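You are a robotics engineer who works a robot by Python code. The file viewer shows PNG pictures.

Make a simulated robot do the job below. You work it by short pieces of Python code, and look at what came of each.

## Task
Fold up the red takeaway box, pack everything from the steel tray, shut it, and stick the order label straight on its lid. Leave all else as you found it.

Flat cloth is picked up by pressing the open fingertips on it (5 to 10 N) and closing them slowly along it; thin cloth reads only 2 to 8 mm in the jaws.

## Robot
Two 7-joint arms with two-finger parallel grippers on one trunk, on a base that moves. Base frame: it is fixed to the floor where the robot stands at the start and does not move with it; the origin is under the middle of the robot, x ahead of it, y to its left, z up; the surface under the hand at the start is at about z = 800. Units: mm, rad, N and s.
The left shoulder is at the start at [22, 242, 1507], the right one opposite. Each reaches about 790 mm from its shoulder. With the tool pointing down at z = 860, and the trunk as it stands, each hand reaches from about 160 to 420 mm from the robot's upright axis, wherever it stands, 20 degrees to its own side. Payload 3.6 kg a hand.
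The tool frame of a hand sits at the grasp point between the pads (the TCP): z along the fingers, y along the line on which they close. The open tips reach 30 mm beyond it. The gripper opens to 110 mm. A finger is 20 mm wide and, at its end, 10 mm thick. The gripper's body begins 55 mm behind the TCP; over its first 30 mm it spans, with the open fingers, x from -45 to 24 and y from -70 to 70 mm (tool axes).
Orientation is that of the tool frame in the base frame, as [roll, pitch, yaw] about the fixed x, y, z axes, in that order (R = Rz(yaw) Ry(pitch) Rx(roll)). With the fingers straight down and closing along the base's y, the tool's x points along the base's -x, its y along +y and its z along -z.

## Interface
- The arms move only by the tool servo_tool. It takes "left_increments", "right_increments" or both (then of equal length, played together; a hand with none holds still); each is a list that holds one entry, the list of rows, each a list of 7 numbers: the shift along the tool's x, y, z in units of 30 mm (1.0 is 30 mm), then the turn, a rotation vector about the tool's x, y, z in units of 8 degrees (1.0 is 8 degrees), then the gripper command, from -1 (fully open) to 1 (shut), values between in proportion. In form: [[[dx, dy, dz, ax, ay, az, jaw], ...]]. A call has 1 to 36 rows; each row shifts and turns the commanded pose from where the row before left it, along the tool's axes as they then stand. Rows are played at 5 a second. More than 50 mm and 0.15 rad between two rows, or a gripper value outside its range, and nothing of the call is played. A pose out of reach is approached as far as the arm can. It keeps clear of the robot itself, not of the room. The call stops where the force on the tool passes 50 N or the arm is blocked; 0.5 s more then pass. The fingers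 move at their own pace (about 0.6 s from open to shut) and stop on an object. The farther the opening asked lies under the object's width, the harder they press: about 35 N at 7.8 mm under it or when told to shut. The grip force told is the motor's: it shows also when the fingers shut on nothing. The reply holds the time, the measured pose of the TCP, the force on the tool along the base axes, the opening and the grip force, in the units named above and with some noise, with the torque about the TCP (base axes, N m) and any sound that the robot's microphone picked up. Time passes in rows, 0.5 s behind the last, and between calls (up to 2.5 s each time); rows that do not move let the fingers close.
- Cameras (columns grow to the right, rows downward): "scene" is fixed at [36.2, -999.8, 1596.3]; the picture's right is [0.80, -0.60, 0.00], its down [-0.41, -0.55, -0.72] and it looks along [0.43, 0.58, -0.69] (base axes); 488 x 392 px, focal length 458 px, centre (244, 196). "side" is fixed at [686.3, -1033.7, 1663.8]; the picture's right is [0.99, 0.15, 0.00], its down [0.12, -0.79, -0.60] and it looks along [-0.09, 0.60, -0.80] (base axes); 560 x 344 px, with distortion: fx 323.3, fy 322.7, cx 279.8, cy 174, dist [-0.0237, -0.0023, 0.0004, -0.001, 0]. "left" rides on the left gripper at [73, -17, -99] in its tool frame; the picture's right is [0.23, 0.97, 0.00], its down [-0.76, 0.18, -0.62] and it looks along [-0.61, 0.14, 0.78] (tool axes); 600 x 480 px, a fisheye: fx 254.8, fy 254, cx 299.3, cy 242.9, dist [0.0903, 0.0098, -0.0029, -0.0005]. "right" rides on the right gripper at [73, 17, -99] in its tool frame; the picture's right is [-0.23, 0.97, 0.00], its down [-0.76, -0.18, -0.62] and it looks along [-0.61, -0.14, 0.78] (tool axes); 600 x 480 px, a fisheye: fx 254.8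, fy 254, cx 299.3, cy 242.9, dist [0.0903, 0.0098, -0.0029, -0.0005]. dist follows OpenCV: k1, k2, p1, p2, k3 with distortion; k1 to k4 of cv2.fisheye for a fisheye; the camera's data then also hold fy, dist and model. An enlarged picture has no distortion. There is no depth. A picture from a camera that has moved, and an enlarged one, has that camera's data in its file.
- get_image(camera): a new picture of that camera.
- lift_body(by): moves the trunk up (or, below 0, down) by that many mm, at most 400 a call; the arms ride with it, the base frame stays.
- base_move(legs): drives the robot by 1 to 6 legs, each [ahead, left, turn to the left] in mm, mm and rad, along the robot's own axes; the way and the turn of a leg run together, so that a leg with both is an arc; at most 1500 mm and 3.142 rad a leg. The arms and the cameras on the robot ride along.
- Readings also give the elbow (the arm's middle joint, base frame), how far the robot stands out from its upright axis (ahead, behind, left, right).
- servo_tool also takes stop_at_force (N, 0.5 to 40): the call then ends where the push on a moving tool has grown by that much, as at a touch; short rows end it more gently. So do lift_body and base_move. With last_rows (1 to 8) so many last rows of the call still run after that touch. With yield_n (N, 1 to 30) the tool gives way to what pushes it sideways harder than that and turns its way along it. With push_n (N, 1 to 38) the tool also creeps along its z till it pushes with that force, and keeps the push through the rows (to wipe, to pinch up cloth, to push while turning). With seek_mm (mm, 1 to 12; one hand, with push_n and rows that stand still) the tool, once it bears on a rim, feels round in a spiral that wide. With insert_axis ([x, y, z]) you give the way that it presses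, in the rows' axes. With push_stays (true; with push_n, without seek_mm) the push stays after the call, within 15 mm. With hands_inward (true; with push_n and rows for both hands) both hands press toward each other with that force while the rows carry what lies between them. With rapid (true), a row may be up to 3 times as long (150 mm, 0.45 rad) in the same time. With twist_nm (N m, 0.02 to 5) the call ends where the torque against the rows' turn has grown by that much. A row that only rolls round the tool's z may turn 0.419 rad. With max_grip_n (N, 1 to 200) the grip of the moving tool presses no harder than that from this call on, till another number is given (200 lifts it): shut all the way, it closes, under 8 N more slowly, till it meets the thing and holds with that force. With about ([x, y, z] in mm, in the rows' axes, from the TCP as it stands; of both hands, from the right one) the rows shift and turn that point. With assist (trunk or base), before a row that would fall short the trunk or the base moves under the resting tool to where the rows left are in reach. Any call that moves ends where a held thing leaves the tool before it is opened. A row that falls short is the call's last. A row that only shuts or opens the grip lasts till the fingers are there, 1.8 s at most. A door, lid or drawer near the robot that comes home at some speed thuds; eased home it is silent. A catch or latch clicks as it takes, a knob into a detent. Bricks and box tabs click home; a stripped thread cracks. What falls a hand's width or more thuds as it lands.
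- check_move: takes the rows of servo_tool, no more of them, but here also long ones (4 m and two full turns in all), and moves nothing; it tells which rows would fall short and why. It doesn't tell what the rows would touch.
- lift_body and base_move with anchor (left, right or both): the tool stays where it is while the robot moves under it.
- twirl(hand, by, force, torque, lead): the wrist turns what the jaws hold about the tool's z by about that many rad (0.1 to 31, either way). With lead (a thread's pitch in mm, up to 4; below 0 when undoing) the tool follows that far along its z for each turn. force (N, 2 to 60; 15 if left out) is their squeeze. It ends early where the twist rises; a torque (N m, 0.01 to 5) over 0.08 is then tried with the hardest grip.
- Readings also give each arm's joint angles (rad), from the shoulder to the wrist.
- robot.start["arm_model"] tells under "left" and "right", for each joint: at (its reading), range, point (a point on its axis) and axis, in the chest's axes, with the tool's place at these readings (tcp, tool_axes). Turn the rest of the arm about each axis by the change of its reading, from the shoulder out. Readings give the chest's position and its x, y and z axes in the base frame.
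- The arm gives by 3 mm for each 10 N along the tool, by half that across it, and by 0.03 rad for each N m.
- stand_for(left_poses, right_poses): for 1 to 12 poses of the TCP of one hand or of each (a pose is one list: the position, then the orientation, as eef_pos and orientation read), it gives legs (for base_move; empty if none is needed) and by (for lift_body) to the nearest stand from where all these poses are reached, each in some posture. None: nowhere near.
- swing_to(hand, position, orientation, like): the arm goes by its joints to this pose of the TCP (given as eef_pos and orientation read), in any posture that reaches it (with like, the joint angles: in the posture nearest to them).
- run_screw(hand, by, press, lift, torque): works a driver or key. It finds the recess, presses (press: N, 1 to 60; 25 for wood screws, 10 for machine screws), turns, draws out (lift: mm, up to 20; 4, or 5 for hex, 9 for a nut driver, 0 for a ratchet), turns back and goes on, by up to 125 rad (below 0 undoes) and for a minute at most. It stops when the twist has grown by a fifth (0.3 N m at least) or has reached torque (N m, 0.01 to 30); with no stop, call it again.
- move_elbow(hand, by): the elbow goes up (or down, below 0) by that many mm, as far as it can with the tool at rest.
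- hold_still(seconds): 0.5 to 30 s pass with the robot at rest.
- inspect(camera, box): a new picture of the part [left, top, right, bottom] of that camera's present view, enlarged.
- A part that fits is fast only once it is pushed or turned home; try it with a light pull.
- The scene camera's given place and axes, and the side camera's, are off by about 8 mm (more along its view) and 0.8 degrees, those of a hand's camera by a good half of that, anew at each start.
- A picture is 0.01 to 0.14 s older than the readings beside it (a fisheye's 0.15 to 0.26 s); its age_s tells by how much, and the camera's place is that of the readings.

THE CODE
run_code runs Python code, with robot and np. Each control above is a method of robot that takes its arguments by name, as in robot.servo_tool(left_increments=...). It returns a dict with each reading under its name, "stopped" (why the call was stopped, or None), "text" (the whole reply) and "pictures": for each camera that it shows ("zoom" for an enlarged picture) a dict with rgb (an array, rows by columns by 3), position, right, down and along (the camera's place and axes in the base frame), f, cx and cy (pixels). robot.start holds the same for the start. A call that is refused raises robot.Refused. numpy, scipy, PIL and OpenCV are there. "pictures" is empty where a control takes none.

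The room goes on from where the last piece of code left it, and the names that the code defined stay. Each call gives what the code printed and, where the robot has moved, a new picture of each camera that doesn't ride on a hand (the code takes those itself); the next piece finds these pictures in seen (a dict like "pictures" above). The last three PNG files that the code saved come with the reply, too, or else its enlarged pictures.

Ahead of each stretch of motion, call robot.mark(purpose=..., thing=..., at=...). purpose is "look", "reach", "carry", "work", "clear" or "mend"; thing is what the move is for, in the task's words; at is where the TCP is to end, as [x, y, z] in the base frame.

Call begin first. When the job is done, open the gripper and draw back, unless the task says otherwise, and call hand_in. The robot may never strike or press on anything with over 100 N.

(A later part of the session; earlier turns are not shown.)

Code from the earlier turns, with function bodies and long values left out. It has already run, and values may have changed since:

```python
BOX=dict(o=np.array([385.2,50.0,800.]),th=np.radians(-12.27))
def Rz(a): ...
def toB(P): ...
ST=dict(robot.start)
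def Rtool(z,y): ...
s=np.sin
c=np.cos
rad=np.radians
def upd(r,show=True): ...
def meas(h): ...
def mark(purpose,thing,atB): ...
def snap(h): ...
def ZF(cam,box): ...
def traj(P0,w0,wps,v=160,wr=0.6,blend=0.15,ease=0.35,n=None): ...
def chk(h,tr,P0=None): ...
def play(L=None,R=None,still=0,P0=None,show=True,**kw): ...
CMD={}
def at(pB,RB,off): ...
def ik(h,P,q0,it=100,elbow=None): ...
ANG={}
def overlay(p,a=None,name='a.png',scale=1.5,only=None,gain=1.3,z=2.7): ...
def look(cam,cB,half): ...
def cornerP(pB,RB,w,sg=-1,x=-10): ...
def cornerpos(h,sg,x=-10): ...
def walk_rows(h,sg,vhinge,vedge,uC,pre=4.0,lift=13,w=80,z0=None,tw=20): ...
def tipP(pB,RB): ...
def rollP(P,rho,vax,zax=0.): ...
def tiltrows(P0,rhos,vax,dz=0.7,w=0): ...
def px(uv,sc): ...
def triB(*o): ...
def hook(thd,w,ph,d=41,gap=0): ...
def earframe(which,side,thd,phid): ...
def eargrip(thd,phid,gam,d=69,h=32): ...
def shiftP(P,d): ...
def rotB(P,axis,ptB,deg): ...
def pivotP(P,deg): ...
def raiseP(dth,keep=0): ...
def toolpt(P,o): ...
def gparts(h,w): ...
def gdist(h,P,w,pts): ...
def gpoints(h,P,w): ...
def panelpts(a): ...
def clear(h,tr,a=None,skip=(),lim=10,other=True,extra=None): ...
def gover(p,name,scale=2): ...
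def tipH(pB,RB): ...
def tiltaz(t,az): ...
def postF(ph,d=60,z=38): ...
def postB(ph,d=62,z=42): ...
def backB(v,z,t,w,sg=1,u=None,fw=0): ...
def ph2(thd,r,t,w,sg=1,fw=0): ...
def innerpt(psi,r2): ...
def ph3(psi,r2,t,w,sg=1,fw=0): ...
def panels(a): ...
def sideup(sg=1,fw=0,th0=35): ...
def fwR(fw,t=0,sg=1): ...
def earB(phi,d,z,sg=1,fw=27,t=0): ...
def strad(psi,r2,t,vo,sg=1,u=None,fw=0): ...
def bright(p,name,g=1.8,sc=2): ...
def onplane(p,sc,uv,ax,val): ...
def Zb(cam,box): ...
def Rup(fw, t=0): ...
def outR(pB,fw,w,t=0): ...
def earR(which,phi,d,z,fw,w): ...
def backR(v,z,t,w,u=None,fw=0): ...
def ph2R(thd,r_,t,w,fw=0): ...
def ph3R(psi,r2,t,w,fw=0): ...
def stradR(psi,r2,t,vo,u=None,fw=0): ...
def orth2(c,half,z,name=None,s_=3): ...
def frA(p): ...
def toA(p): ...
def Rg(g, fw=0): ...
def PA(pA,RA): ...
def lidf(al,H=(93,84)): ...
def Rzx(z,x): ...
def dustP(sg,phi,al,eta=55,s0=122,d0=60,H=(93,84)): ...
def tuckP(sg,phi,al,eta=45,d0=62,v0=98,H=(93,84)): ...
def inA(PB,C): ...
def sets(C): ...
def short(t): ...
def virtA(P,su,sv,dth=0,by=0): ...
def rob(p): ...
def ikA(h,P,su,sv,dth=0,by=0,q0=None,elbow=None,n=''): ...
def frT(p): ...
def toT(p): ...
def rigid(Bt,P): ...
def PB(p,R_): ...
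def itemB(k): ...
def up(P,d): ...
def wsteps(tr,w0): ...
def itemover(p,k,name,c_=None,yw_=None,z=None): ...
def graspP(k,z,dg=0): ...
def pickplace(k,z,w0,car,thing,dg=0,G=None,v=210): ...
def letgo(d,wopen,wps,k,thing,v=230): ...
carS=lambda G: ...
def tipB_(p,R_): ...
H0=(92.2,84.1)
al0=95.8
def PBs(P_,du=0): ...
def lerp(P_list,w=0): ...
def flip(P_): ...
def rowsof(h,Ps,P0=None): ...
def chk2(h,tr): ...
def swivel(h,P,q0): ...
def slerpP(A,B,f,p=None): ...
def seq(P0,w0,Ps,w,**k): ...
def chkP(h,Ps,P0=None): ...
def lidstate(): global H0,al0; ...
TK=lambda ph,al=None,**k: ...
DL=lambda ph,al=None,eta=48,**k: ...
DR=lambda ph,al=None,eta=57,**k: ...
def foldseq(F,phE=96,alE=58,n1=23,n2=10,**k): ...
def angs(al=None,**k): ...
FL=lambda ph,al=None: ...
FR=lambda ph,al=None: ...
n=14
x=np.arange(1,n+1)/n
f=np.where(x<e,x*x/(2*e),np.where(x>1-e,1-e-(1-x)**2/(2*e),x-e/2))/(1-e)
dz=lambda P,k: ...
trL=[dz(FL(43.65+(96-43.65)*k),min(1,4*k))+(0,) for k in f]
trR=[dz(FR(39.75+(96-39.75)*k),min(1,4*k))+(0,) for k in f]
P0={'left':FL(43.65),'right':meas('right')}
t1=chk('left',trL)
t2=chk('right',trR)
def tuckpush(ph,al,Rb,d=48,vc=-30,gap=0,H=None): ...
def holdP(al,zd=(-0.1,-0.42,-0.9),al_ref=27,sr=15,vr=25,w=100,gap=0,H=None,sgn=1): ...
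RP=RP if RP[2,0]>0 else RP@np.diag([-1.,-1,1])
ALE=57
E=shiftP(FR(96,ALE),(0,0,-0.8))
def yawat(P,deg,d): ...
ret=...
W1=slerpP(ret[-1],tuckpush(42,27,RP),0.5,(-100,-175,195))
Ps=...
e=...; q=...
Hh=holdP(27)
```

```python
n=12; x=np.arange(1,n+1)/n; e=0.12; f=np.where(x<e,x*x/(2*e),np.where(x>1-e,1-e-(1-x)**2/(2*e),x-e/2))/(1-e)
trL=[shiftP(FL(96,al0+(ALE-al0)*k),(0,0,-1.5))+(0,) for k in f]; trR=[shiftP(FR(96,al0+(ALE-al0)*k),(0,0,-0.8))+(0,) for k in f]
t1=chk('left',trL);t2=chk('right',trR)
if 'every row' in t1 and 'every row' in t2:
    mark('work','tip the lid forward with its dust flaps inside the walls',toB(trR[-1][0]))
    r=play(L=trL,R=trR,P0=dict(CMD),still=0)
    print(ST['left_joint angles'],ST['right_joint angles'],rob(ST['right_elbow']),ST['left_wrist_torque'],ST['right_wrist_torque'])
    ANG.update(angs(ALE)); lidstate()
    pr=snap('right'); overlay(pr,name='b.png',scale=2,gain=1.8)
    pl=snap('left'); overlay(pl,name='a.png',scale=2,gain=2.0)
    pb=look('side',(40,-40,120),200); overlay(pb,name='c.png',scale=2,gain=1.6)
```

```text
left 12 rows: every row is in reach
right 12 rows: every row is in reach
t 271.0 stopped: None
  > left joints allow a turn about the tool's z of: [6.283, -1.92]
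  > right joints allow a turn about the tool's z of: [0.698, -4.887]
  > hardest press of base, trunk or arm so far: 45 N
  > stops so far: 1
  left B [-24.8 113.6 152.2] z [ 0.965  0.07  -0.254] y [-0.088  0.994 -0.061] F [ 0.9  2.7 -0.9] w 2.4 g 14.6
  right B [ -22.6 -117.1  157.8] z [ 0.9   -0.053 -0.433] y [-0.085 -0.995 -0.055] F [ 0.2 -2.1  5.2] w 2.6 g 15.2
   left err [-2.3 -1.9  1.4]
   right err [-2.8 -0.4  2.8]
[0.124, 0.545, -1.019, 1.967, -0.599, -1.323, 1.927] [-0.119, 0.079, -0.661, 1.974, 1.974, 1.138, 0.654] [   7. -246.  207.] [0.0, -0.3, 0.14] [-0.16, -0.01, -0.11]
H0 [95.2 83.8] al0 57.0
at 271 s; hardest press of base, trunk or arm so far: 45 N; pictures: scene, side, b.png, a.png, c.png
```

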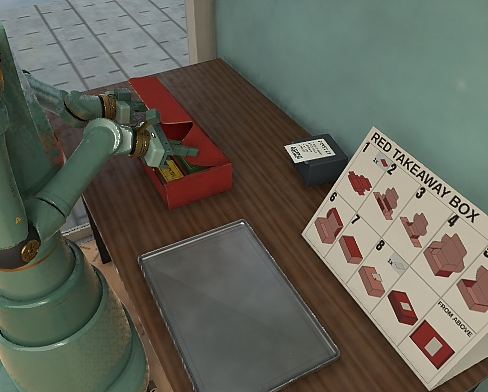

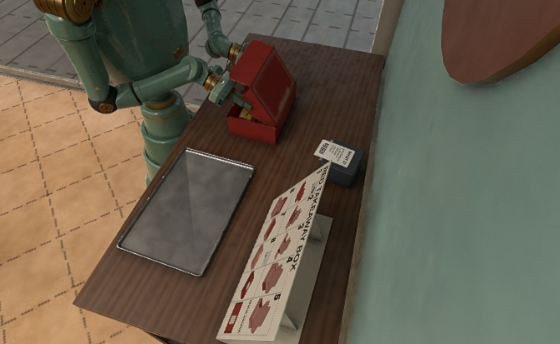

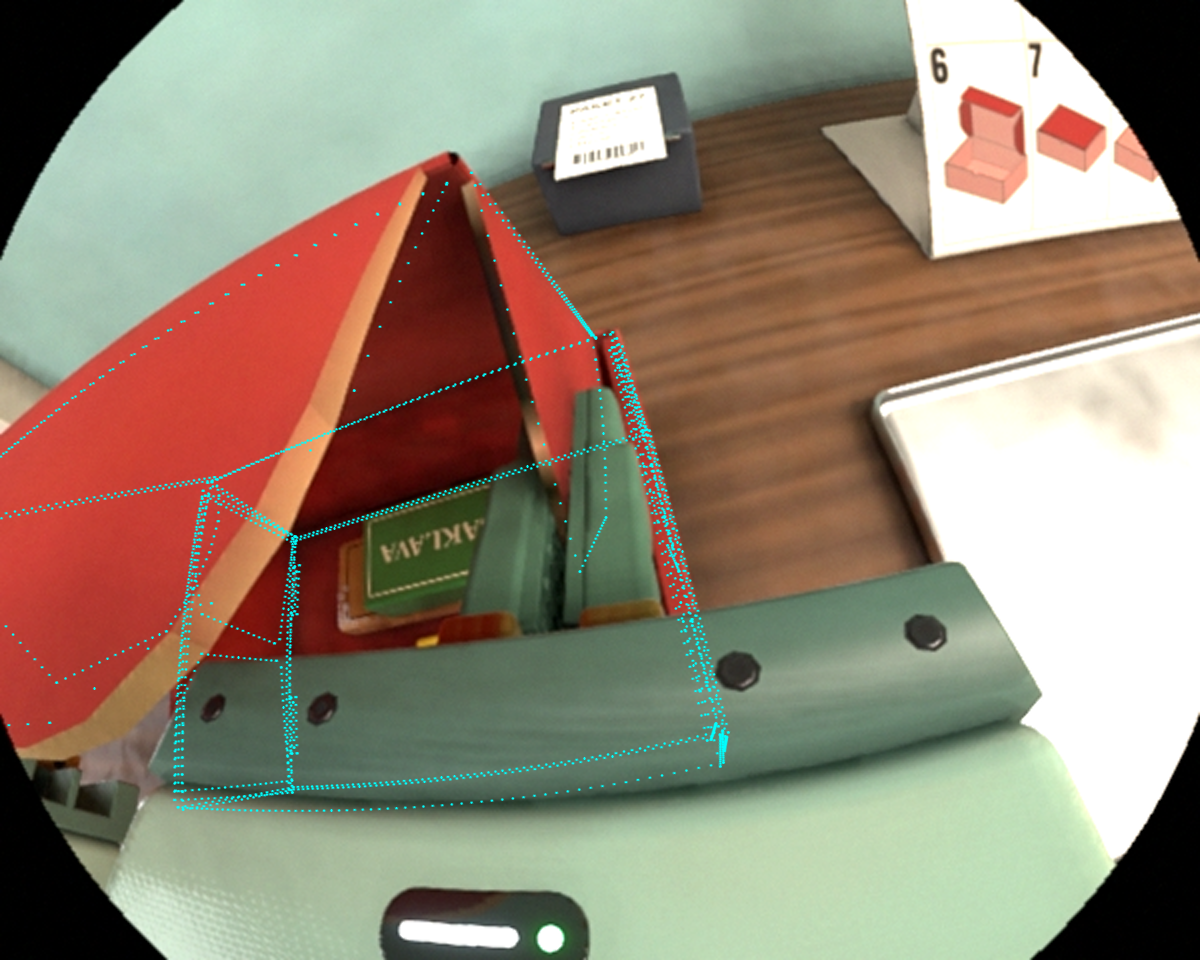

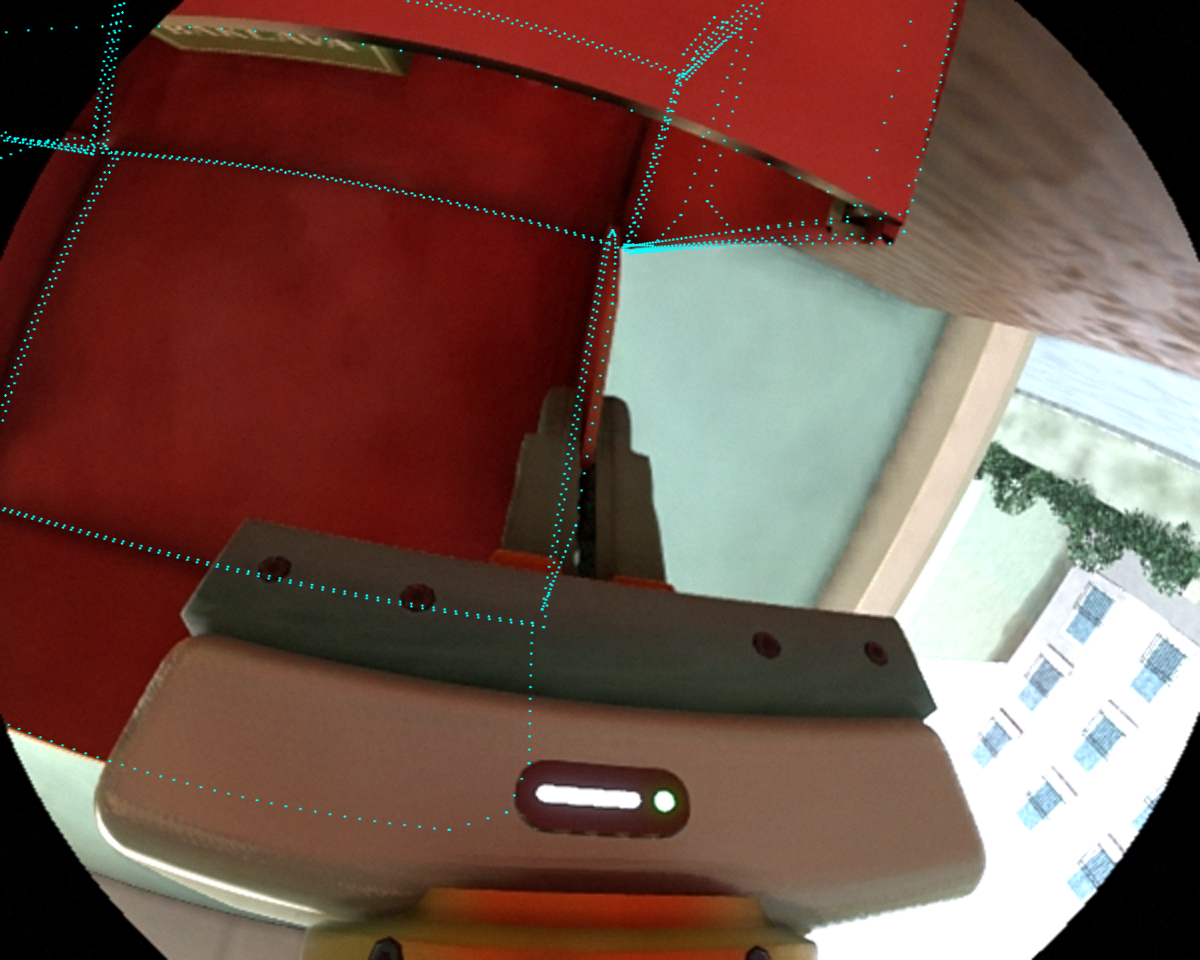

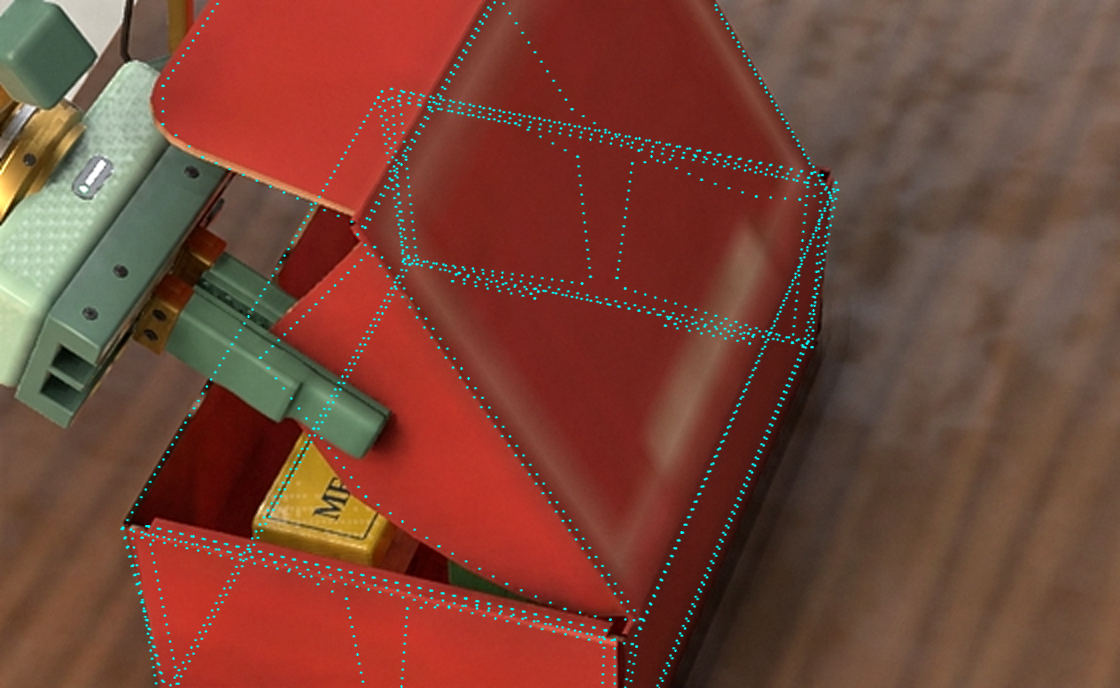

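```python
pa=look('scene',(40,-120,90),75); bright(pa,'a.png',1.5,2)
zl=ZF('left',[270,70,390,190]); bright(zl,'b.png',2.6,2)
zr=ZF('right',[250,130,370,250]); bright(zr,'c.png',2.0,2)
```

```text
at 271 s; hardest press of base, trunk or arm so far: 45 N; pictures: a.png, b.png, c.png
```

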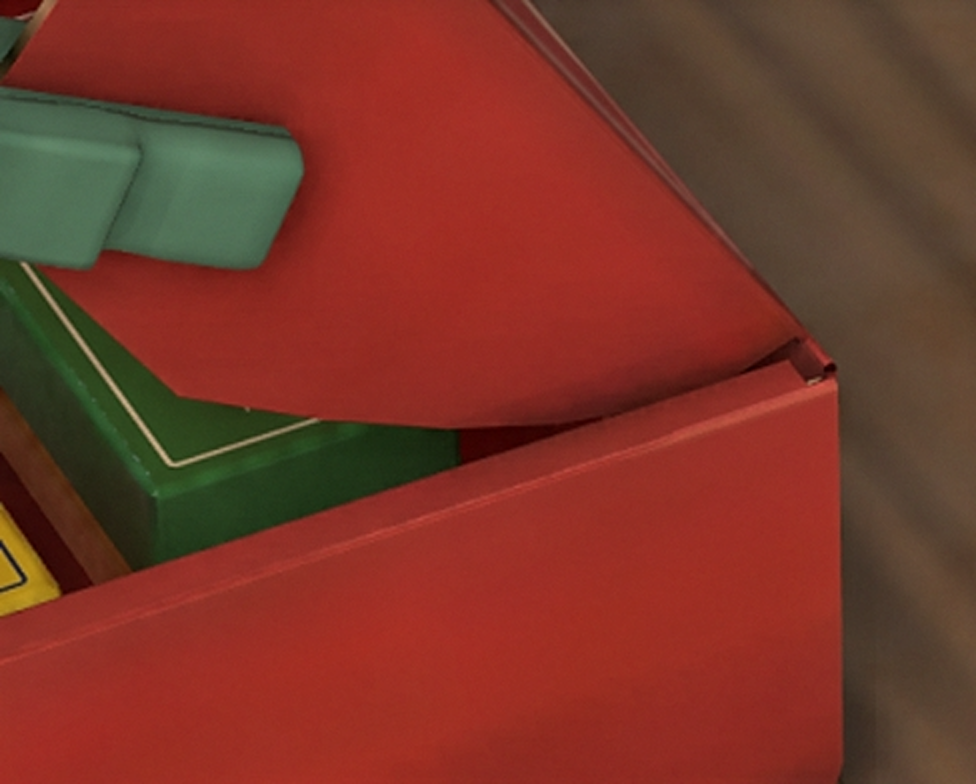

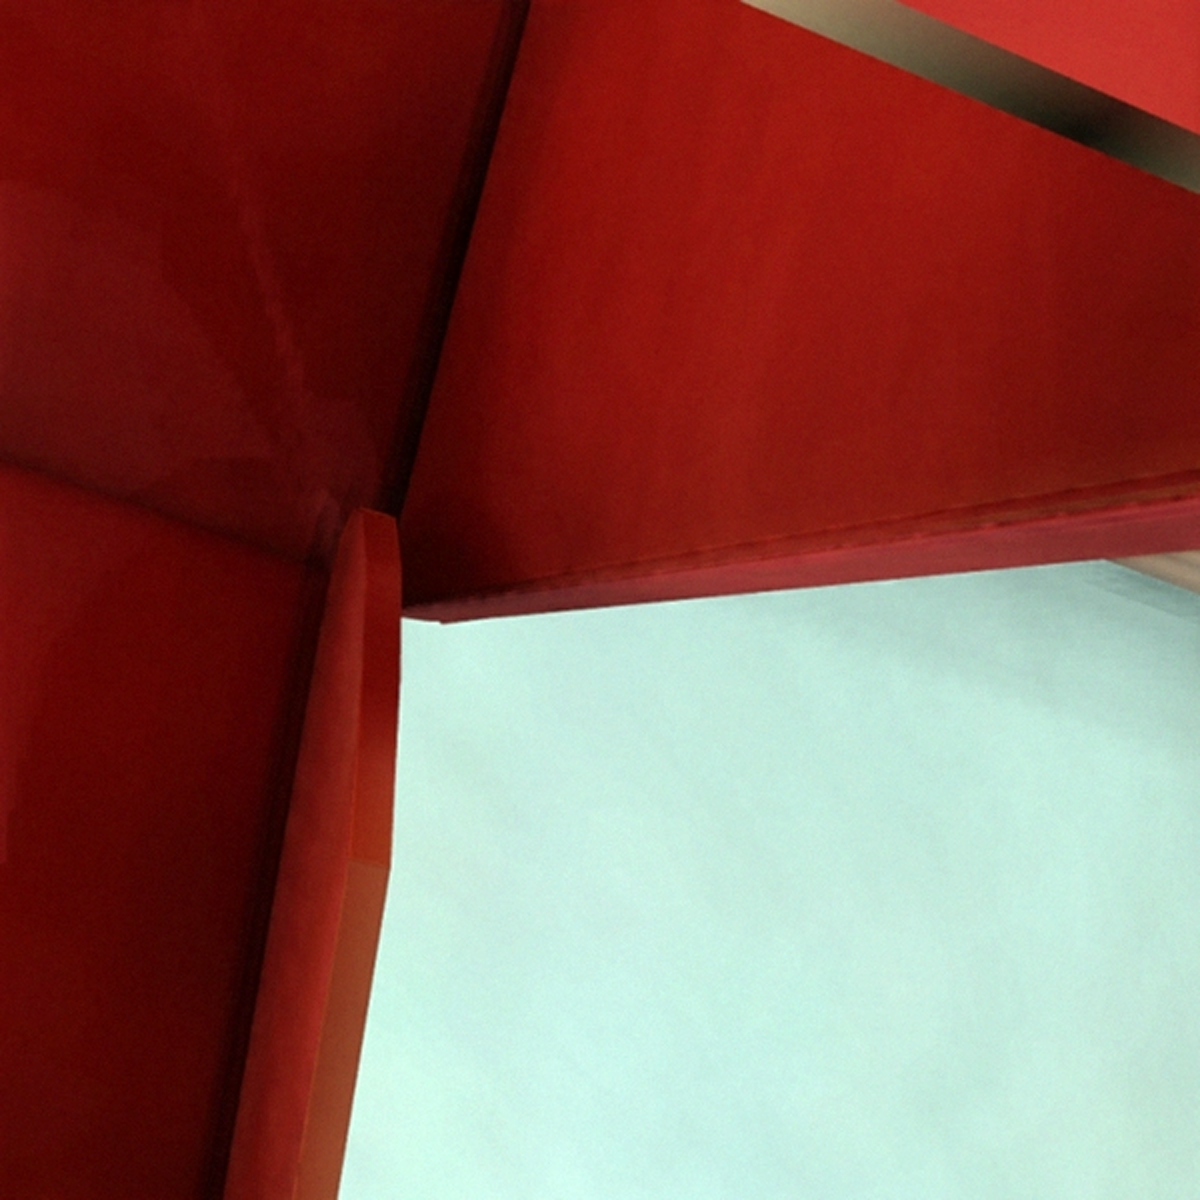

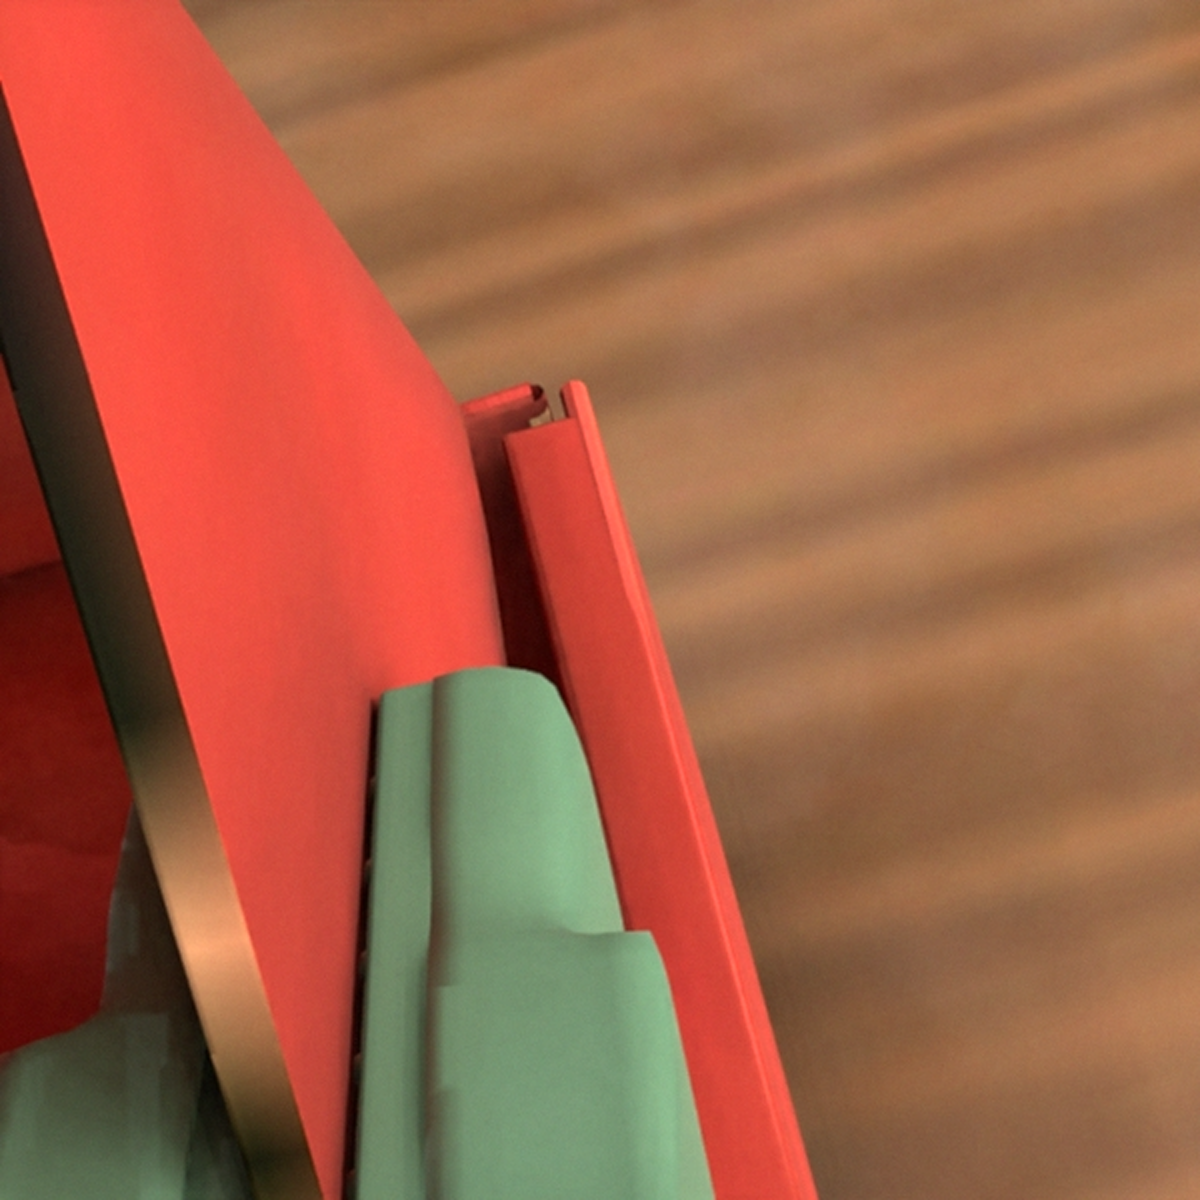

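```python
AREF=29.5; A1=50
HP=lambda al,gap=0: holdP(al,al_ref=AREF,gap=gap,vr=30)
Href=HP(AREF); RH=Rz(BOX['th']).T@Href[1]; xs=np.sign(RH[:,0]@lidf(AREF,H0)[2])
fT=np.array([xs*10,-52,30]); rT=np.array([xs*10,52,30])
fB=toB(Href[0]+Href[1]@fT); sF=(fB-lidf(AREF,H0)[0])@lidf(AREF,H0)[1]; print('front contact',fB.round(1),'s',sF)
def HF(al,gap=0):
    o,es,n=lidf(al,H0); return at(o+es*sF+[0,fB[1],0]-n*(1.35+gap),RH,fT)
EL=shiftP(FL(96,A1),(0,0,-1.5)); ER=shiftP(FR(96,A1),(0,0,-0.8))
pull=[(shiftP(FL(96,al),(0,0,-1.5))+(0,),shiftP(FR(96,al),(0,0,-0.8))+(0,)) for al in (55.5,53,50.7,50)]
o1=shiftP(EL,(0,5,0)); w1=shiftP(up(EL,56),(0,12,0)); G=HF(A1,3)
trL=[o1+(32,)]+traj(o1,32,[(w1,32),(slerpP(w1,G,0.25,(-78,195,190)),36),(slerpP(w1,G,0.65,(15,185,240)),70),(slerpP(w1,G,1.0,(85,50,212)),100),(HF(A1,16),100),(G,100,70)],v=200,wr=0.68,blend=0.13)
trL=wsteps(trL,0); print(len(trL))
a=angs(A1,dL=87); clear('left',trL[1:],a=a,lim=25,extra={'R':gpoints('right',ER,3)},other=False)
chk2('left',[p[0] for p in pull]+trL+[HF(al)+(100,) for al in (40,AREF)]+[HP(al)+(100,) for al in (20,10,0)])
q=ST['left_joint angles']
for t in [pull[-1][0]]+trL[::3]+[HF(AREF),HP(15),HP(0)]:
    q,e,ea,Pt=ik('left',t[:2],q); print(toB(t[0]).round(0),q.round(2),round(e,1),'elb',toB(Pt[3]).round(0),'wr',toB(Pt[5]).round(0))
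ret=[yawat(ER,4,12),yawat(ER,9,24),yawat(ER,14,36),yawat(ER,20,48),shiftP(yawat(ER,25,60),(0,-6,0)),shiftP(yawat(ER,30,64),(0,-35,0))]
chkP('right',[p[1][:2] for p in pull]+ret)
```

```text
front contact [ 13.8 -37.3 131.5] s 94.32125762457947
19
left clearances: {'dL': (3.5, 'tip-', 3), 'lid': (2.5, 'tip-', 18), 'tuck': (12.7, 'tip-', 10.5)}
    left ok
[-30. 116. 136.] [ 0.11  0.53 -1.05  1.84 -0.83 -1.29  2.11] 0.0 elb [-367.  339.  238.] wr [-218.  102.  163.]
[-30. 121. 136.] [ 0.1   0.54 -1.05  1.85 -0.83 -1.28  2.12] 0.0 elb [-368.  343.  240.] wr [-218.  107.  163.]
[-81. 140. 154.] [-0.01  0.71 -1.05  2.08 -0.77 -1.3   2.05] 0.0 elb [-398.  386.  265.] wr [-267.  138.  195.]
[-66. 192. 196.] [ 0.17  1.12 -0.99  2.35 -0.13 -1.04  1.71] 0.0 elb [-363.  474.  365.] wr [-226.  231.  290.]
[-10. 188. 226.] [ 0.72  1.17 -1.12  2.23  0.89 -0.93  1.04] 0.0 elb [-297.  481.  412.] wr [-121.  256.  365.]
[ 42. 132. 229.] [ 1.07  0.86 -1.25  1.84  1.64 -1.23  0.63] 0.0 elb [-202.  425.  409.] wr [ -2. 215. 394.]
[ 85.  39. 202.] [ 1.2   0.4  -1.33  1.23  2.01 -1.51  0.41] 0.0 elb [-121.  303.  402.] wr [102. 119. 373.]
[ 83.   3. 169.] [ 1.16  0.28 -1.34  1.11  1.95 -1.46  0.37] 0.0 elb [-117.  266.  386.] wr [102.  83. 340.]
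[ 59.   3. 141.] [ 1.1   0.32 -1.36  1.2   1.88 -1.39  0.38] 0.0 elb [-128.  277.  370.] wr [ 78.  83. 312.]
[ 46.   3. 130.] [ 1.03  0.43 -1.41  1.47  1.49 -1.16  0.48] 0.0 elb [-148.  311.  357.] wr [ 21.  83. 301.]
[ 35.   3. 116.] [ 0.92  0.49 -1.43  1.64  1.01 -1.    0.62] 0.0 elb [-173.  328.  336.] wr [-33.  83. 274.]
   right 10 every row is in reach
at 271 s; hardest press of base, trunk or arm so far: 45 N; pictures: scene, side
```

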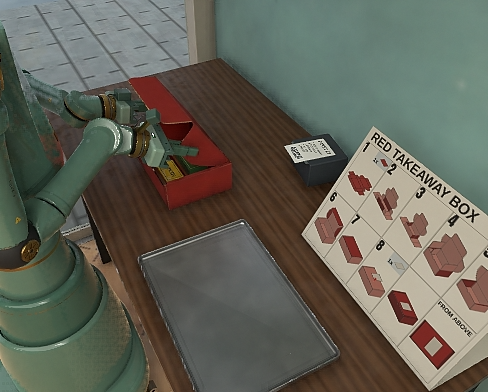

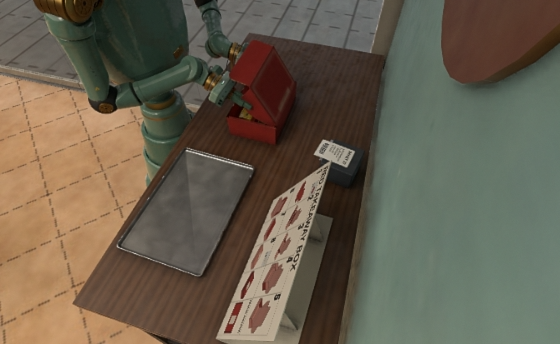

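```python
o1=shiftP(EL,(0,3,0))
mark('work','tip the lid forward with its dust flaps inside the walls',toB(ER[0]))
r=play(L=[p[0] for p in pull]+[o1+(32,)],R=[p[1] for p in pull],P0=dict(CMD),max_grip_n=22)
ANG.update(angs(A1,dL=87)); lidstate()
print(ST['left_wrist_torque'],ST['right_wrist_torque'])
zl=ZF('left',[220,50,420,290]); overlay(zl,name='a.png',scale=2,gain=2.4)
pb=look('side',(40,-20,120),230); overlay(pb,name='c.png',scale=2,gain=1.6)
```

```text
t 273.3 stopped: None
  > left joints allow a turn about the tool's z of: [6.283, -1.222]
  > right joints allow a turn about the tool's z of: [1.396, -4.014]
  > hardest press of base, trunk or arm so far: 45 N
  > stops so far: 1
  left B [-33.4 118.7 136.6] z [ 0.988  0.067 -0.142] y [-0.077  0.995 -0.066] F [-0.3  0.1  0.3] w 32.5 g 0.1
  right B [ -31.7 -118.4  142.8] z [ 0.947 -0.051 -0.316] y [-0.076 -0.995 -0.066] F [ 0.  -0.1  4.7] w 2.6 g 20.1
   left err [-3.5  0.1  0.7]
   right err [-4.  -1.6  2.4]
H0 [95.2 83.8] al0 50.0
[-0.01, 0.0, 0.03] [-0.2, -0.25, -0.05]
at 273 s; hardest press of base, trunk or arm so far: 45 N; pictures: scene, side, a.png, c.png
```

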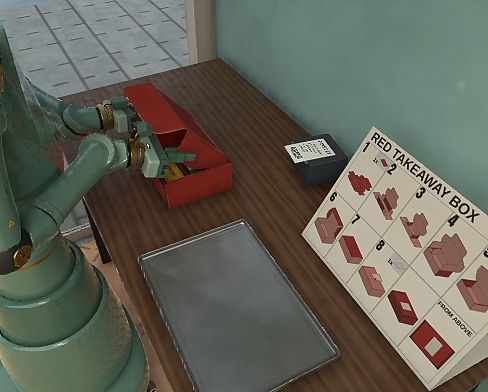

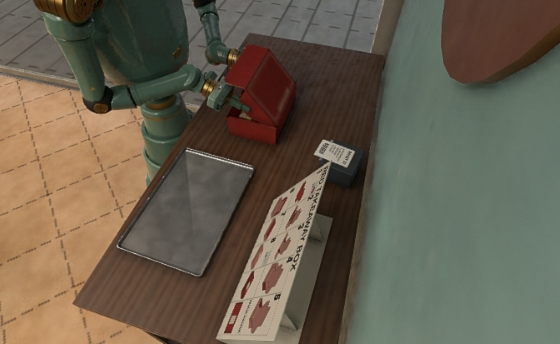

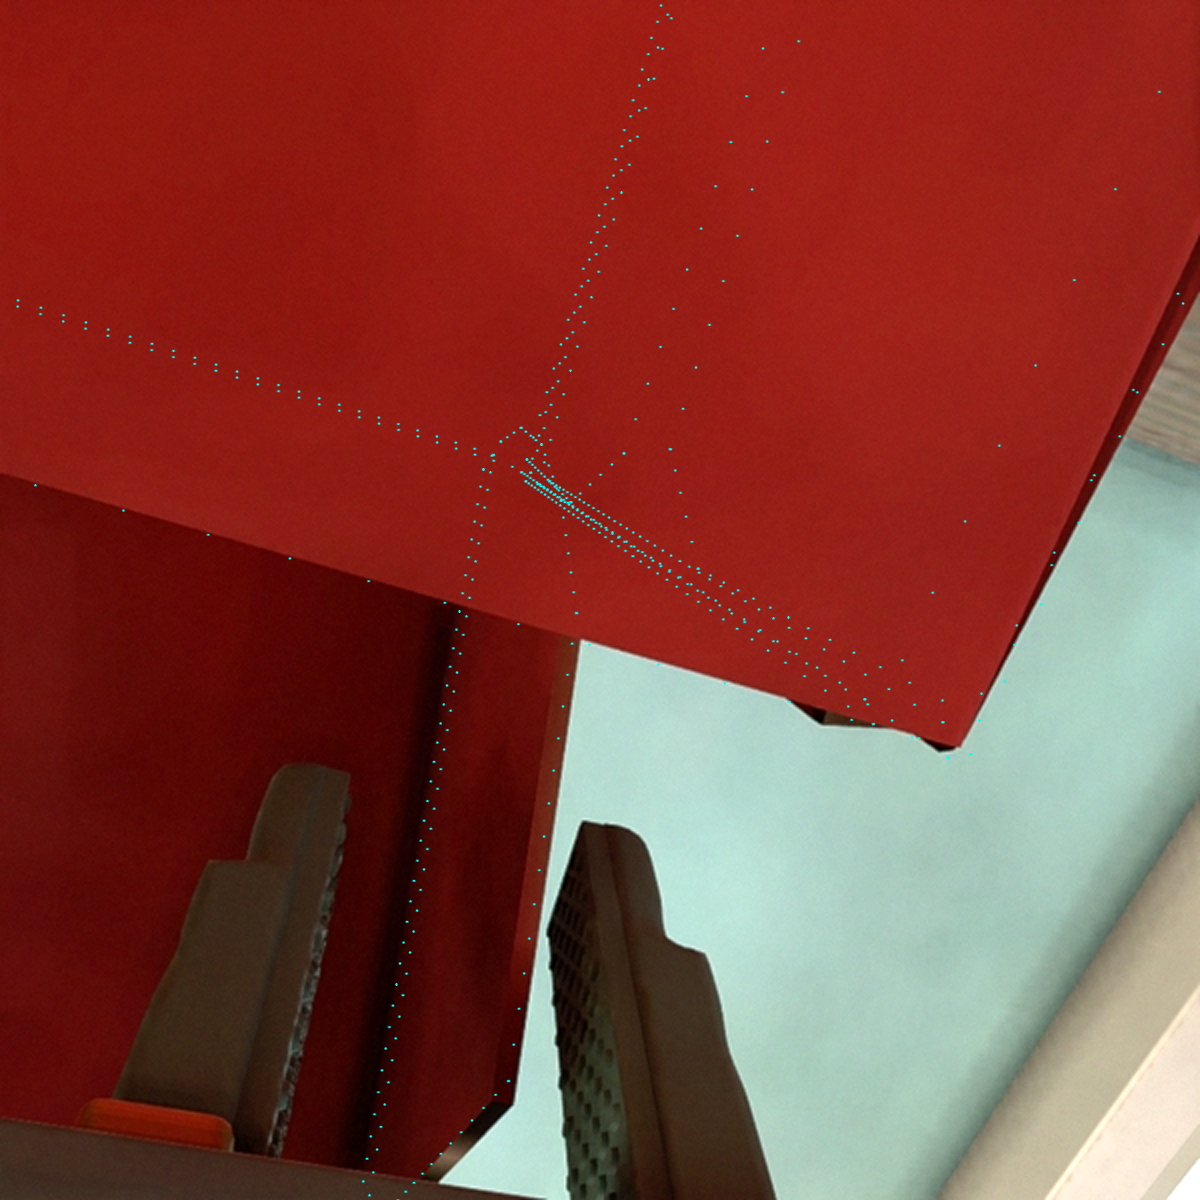

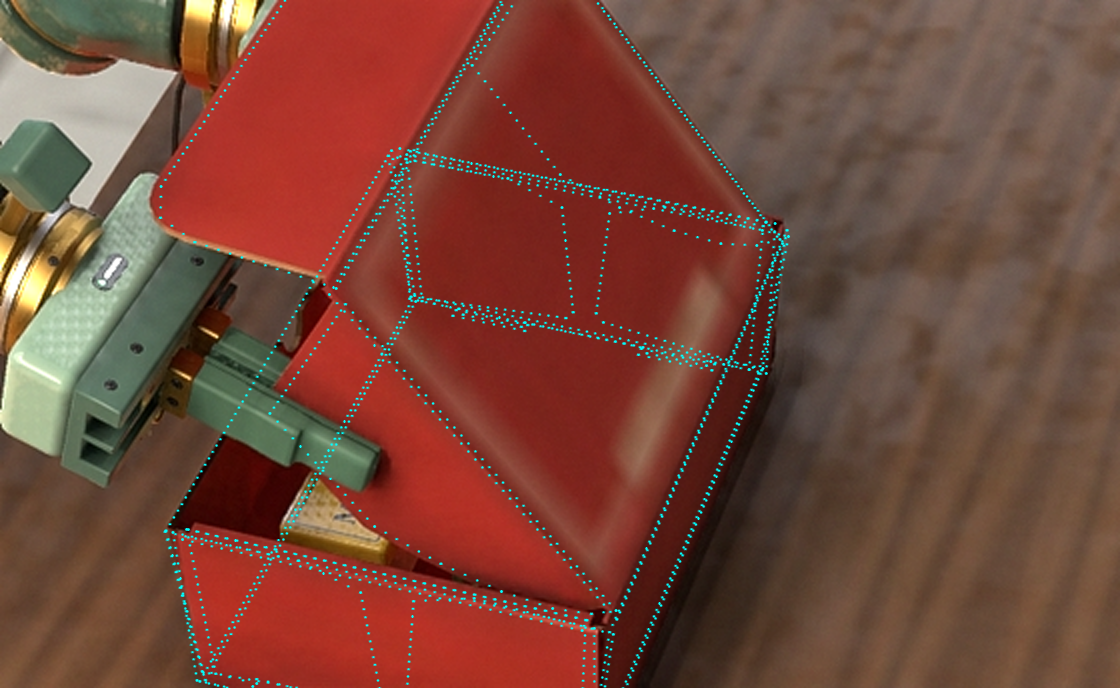

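```python
C0=CMD['left']; w1=shiftP(up(EL,60),(0,6,0)); G=HF(A1,0.5)
trL=traj(C0,32,[(w1,32),(slerpP(w1,G,0.25,(-84,195,190)),36),(slerpP(w1,G,0.65,(15,195,248)),70),(slerpP(w1,G,1.0,(85,50,212)),100),(HF(A1,16),100),(G,100,60)],v=200,wr=0.68,blend=0.12)
trL=wsteps(trL,32); print(len(trL))
b=clear('left',trL[:-2],lim=25)
if 'every row' in chk('left',trL) and min(v[0] for v in b.values())>3:
    mark('reach','top of the lid',toB(G[0]))
    r=play(L=trL,P0={'left':C0})
    print(ST['left_wrist_torque'],ST['right_wrist_torque'])
    pl=snap('left'); overlay(pl,name='a.png',scale=2,gain=1.8)
    pb=look('side',(40,-20,120),230); overlay(pb,name='c.png',scale=2,gain=1.6)
```

```text
19
left clearances: {'dL': (6.8, 'tip+', 1), 'lid': (10.7, 'tip-', 17), 'tuck': (17.1, 'tip-', 11.5)}
left 19 rows: every row is in reach
t 277.6 stopped: None
  > left joints allow a turn about the tool's z of: [3.316, -3.142]
  > hardest press of base, trunk or arm so far: 45 N
  > stops so far: 1
  left B [ 78.3   0.1 167.9] z [-0.104 -0.426 -0.899] y [ 0.664  0.643 -0.382] F [0.5 2.5 1.6] w 100.0 g 0.2
  right B [ -31.8 -118.1  142.3] z [ 0.947 -0.054 -0.317] y [-0.079 -0.995 -0.067] F [-2.7 -3.1  4.4] w 2.6 g 20.7
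   left err [-2.7 -2.6  1. ]
[-0.06, 0.16, -0.01] [-0.14, -0.37, -0.05]
at 278 s; hardest press of base, trunk or arm so far: 45 N; pictures: scene, side, a.png, c.png
```

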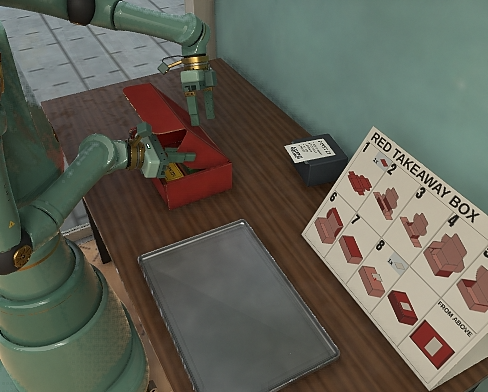

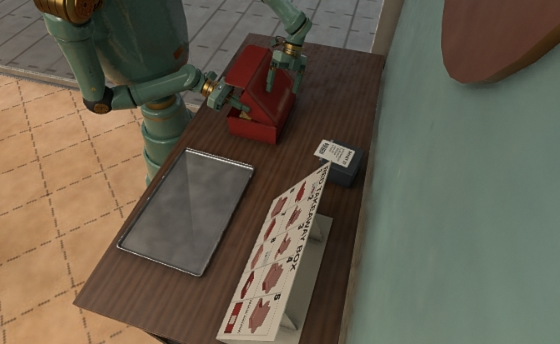

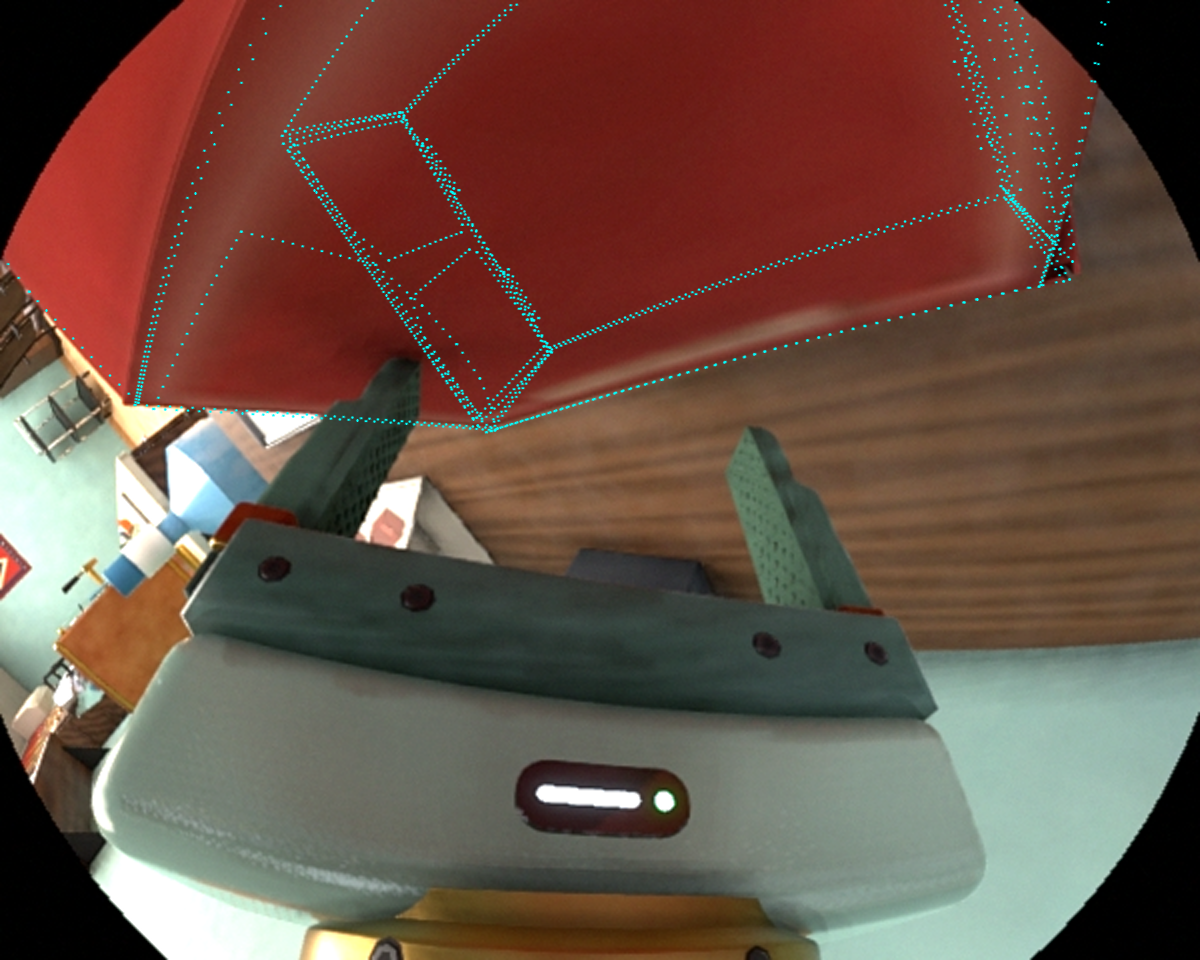

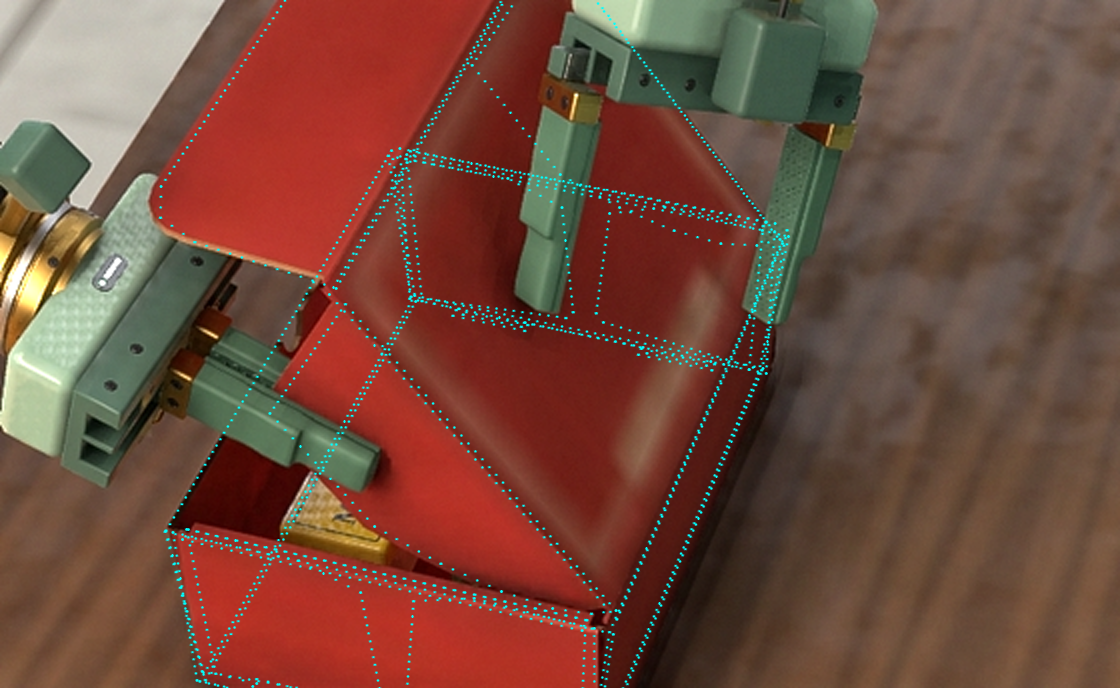

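```python
ER=CMD['right']; o1=shiftP(ER,(0,-3,0))
def yawat(P,deg,d): 
    Q=up(P,d); tip=toB(Q[0]+Q[1][:,2]*30); return rotB(Q,(0,0,1),tip,deg)
def mkR(zd,roll=0):
    z=np.array(zd,float);z/=np.linalg.norm(z); y=np.cross(z,[0,0,1.]); y/=np.linalg.norm(y); R_=Rtool(z,y)
    if R_[2,0]<0: R_=R_@np.diag([-1.,-1,1])
    return R_@Rz(rad(roll))
PH0=40
for zd in((0.52,0.66,-0.55),(0.55,0.5,-0.67),(0.5,0.38,-0.78),(0.42,0.6,-0.68)):
  for roll in(0,):
    RP=mkR(zd,roll); Pg=tuckpush(PH0,AREF,RP,gap=14)
    r1=yawat(o1,10,30); r2=shiftP(yawat(o1,20,60),(0,-5,0))
    wps=[(r1,36),(r2,36),(slerpP(r2,Pg,0.35,(-100,-172,170)),30),(slerpP(r2,Pg,0.8,(-112,-160,215)),8),(tuckpush(PH0,AREF,RP,vc=-70,gap=24),0),(Pg,0)]
    tr=traj(o1,36,wps,v=170,wr=0.5,blend=0.1)
    allp=tr+[tuckpush(p,AREF,RP)+(0,) for p in (PH0,55,70,85,104)]+[tuckpush(104,20,RP)+(0,)]
    q=np.array(ST['right_joint angles']);tot=0;mx=0
    for t in allp:
        q2,e,ea,Pt=ik('right',t[:2],q); tot+=np.abs(q2-q).sum(); mx=max(mx,np.abs(q2-q).max()); q=q2
        if t is tr[-1]: print(zd,len(tr),q.round(2),'elb',rob(Pt[3]),'wr',rob(Pt[5]))
    print('   travel',round(tot,1),'max step',round(mx,2),q.round(2),rob(Pt[3])); chk2('right',allp)
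```

```text
(0.52, 0.66, -0.55) 15 [ 0.61  0.7  -1.44  2.31  2.83  1.04  0.56] elb [ 177. -419.  300.] wr [ 212. -132.  303.]
   travel 6.8 max step 0.22 [ 0.49  0.64 -1.42  1.98  2.79  0.71  0.69] [ 155. -403.  276.]
    right ok
(0.55, 0.5, -0.67) 14 [ 0.35  0.5  -1.14  2.34  2.74  1.49  0.18] elb [ 132. -365.  245.] wr [206. -98. 329.]
   travel 7.0 max step 0.15 [ 0.25  0.48 -1.12  2.04  2.81  1.09  0.29] [ 105. -362.  236.]
    right ok
(0.5, 0.38, -0.78) 15 [ 0.43  0.39 -1.15  2.31  2.67  1.84  0.09] elb [ 158. -335.  243.] wr [218. -73. 351.]
   travel 7.5 max step 0.16 [ 0.29  0.39 -1.11  2.04  2.76  1.41  0.19] [ 118. -336.  229.]
    right ok
(0.42, 0.6, -0.68) 16 [ 1.53  0.45 -2.26  2.32  2.86  1.09  1.32] elb [ 325. -356.  471.] wr [ 233. -120.  331.]
   travel 9.4 max step 0.51 [ 1.31  0.43 -2.28  2.01  2.72  0.91  1.41] [ 310. -350.  407.]
    right ok
at 278 s; hardest press of base, trunk or arm so far: 45 N; pictures: scene, side
```

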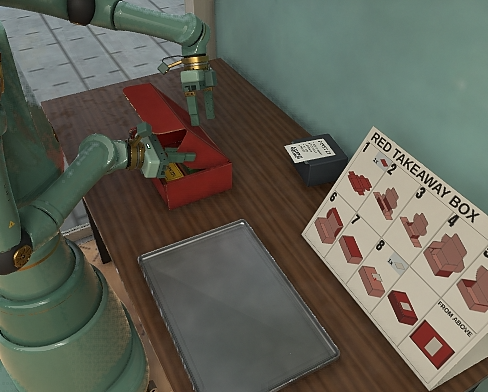

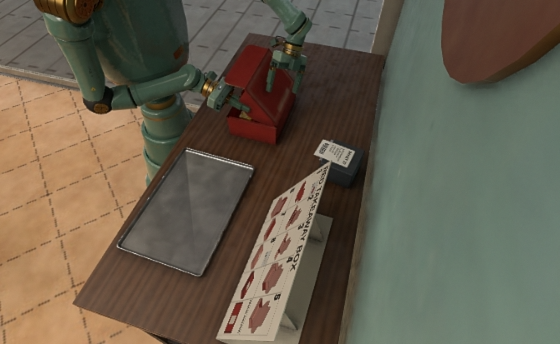

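```python
RP=mkR((0.6,0.5,-0.62)); Pg=tuckpush(PH0,AREF,RP,gap=18)
r1=yawat(o1,10,30); r2=shiftP(yawat(o1,20,60),(0,-5,0))
wps=[(r1,36),(r2,36),(slerpP(r2,Pg,0.3,(-104,-182,168)),30),(slerpP(r2,Pg,0.75,(-118,-182,212),),10,90),(tuckpush(PH0,AREF,RP,vc=-80,gap=30),0),(Pg,0)]
trR=wsteps([o1+(36,)]+traj(o1,36,wps,v=150,wr=0.5,blend=0.1),0); n=len(trR)
k0,k1=6,13
xx=np.clip((np.arange(1,n+1)-k0)/(k1-k0),0,1); als=A1+(31-A1)*(xx*xx*(3-2*xx))
trL=[HF(a_,0.5*(a_-31)/19)+(100,) for a_ in als]
for i in range(n):
    a=angs(als[i],dL=87,dR=87,tuck=PH0); pp=panelpts(a); t=trR[i]; out={}
    pp['L']=gpoints('left',trL[i][:2],100)
    for k,pts in pp.items():
        m=min((d.min(),part) for part,d in gdist('right',t[:2],t[2],pts).items())
        if m[0]<22: out[k]=(round(m[0]-1.35,1),m[1])
    print(i+1,round(als[i],1),toB(t[0]).round(0),round(t[2]),out)
chk('right',trR);chk('left',trL)
```

```text
1 50.0 [ -28. -120.  140.] 36 {'dR': (np.float64(9.0), 'fin+')}
2 50.0 [ -32. -120.  142.] 36 {'dR': (np.float64(10.0), 'fin+')}
3 50.0 [ -45. -122.  146.] 36 {'dR': (np.float64(11.5), 'tip+')}
4 50.0 [ -60. -125.  152.] 36 {'dR': (np.float64(11.5), 'tip+')}
5 50.0 [ -75. -130.  157.] 36 {'dR': (np.float64(13.5), 'tip+')}
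6 50.0 [ -88. -145.  162.] 36 {'dR': (np.float64(20.3), 'tip-')}
7 48.9 [ -99. -168.  167.] 31 {}
8 46.2 [-107. -181.  177.] 26 {}
9 42.5 [-112. -182.  193.] 18 {}
10 38.5 [-117. -178.  208.] 12 {}
11 34.8 [-119. -157.  213.] 7 {}
12 32.1 [-119. -128.  215.] 7 {}
13 31.0 [-120.  -99.  215.] 0 {}
14 31.0 [-120.  -71.  212.] 0 {'tuck': (np.float64(20.5), 'tip+')}
15 31.0 [-119.  -48.  207.] 0 {'tuck': (np.float64(15.4), 'tip+')}
16 31.0 [-118.  -41.  205.] 0 {'tuck': (np.float64(13.6), 'tip+')}
right 16 rows: every row is in reach
left 16 rows: every row is in reach
at 278 s; hardest press of base, trunk or arm so far: 45 N; pictures: scene, side
```

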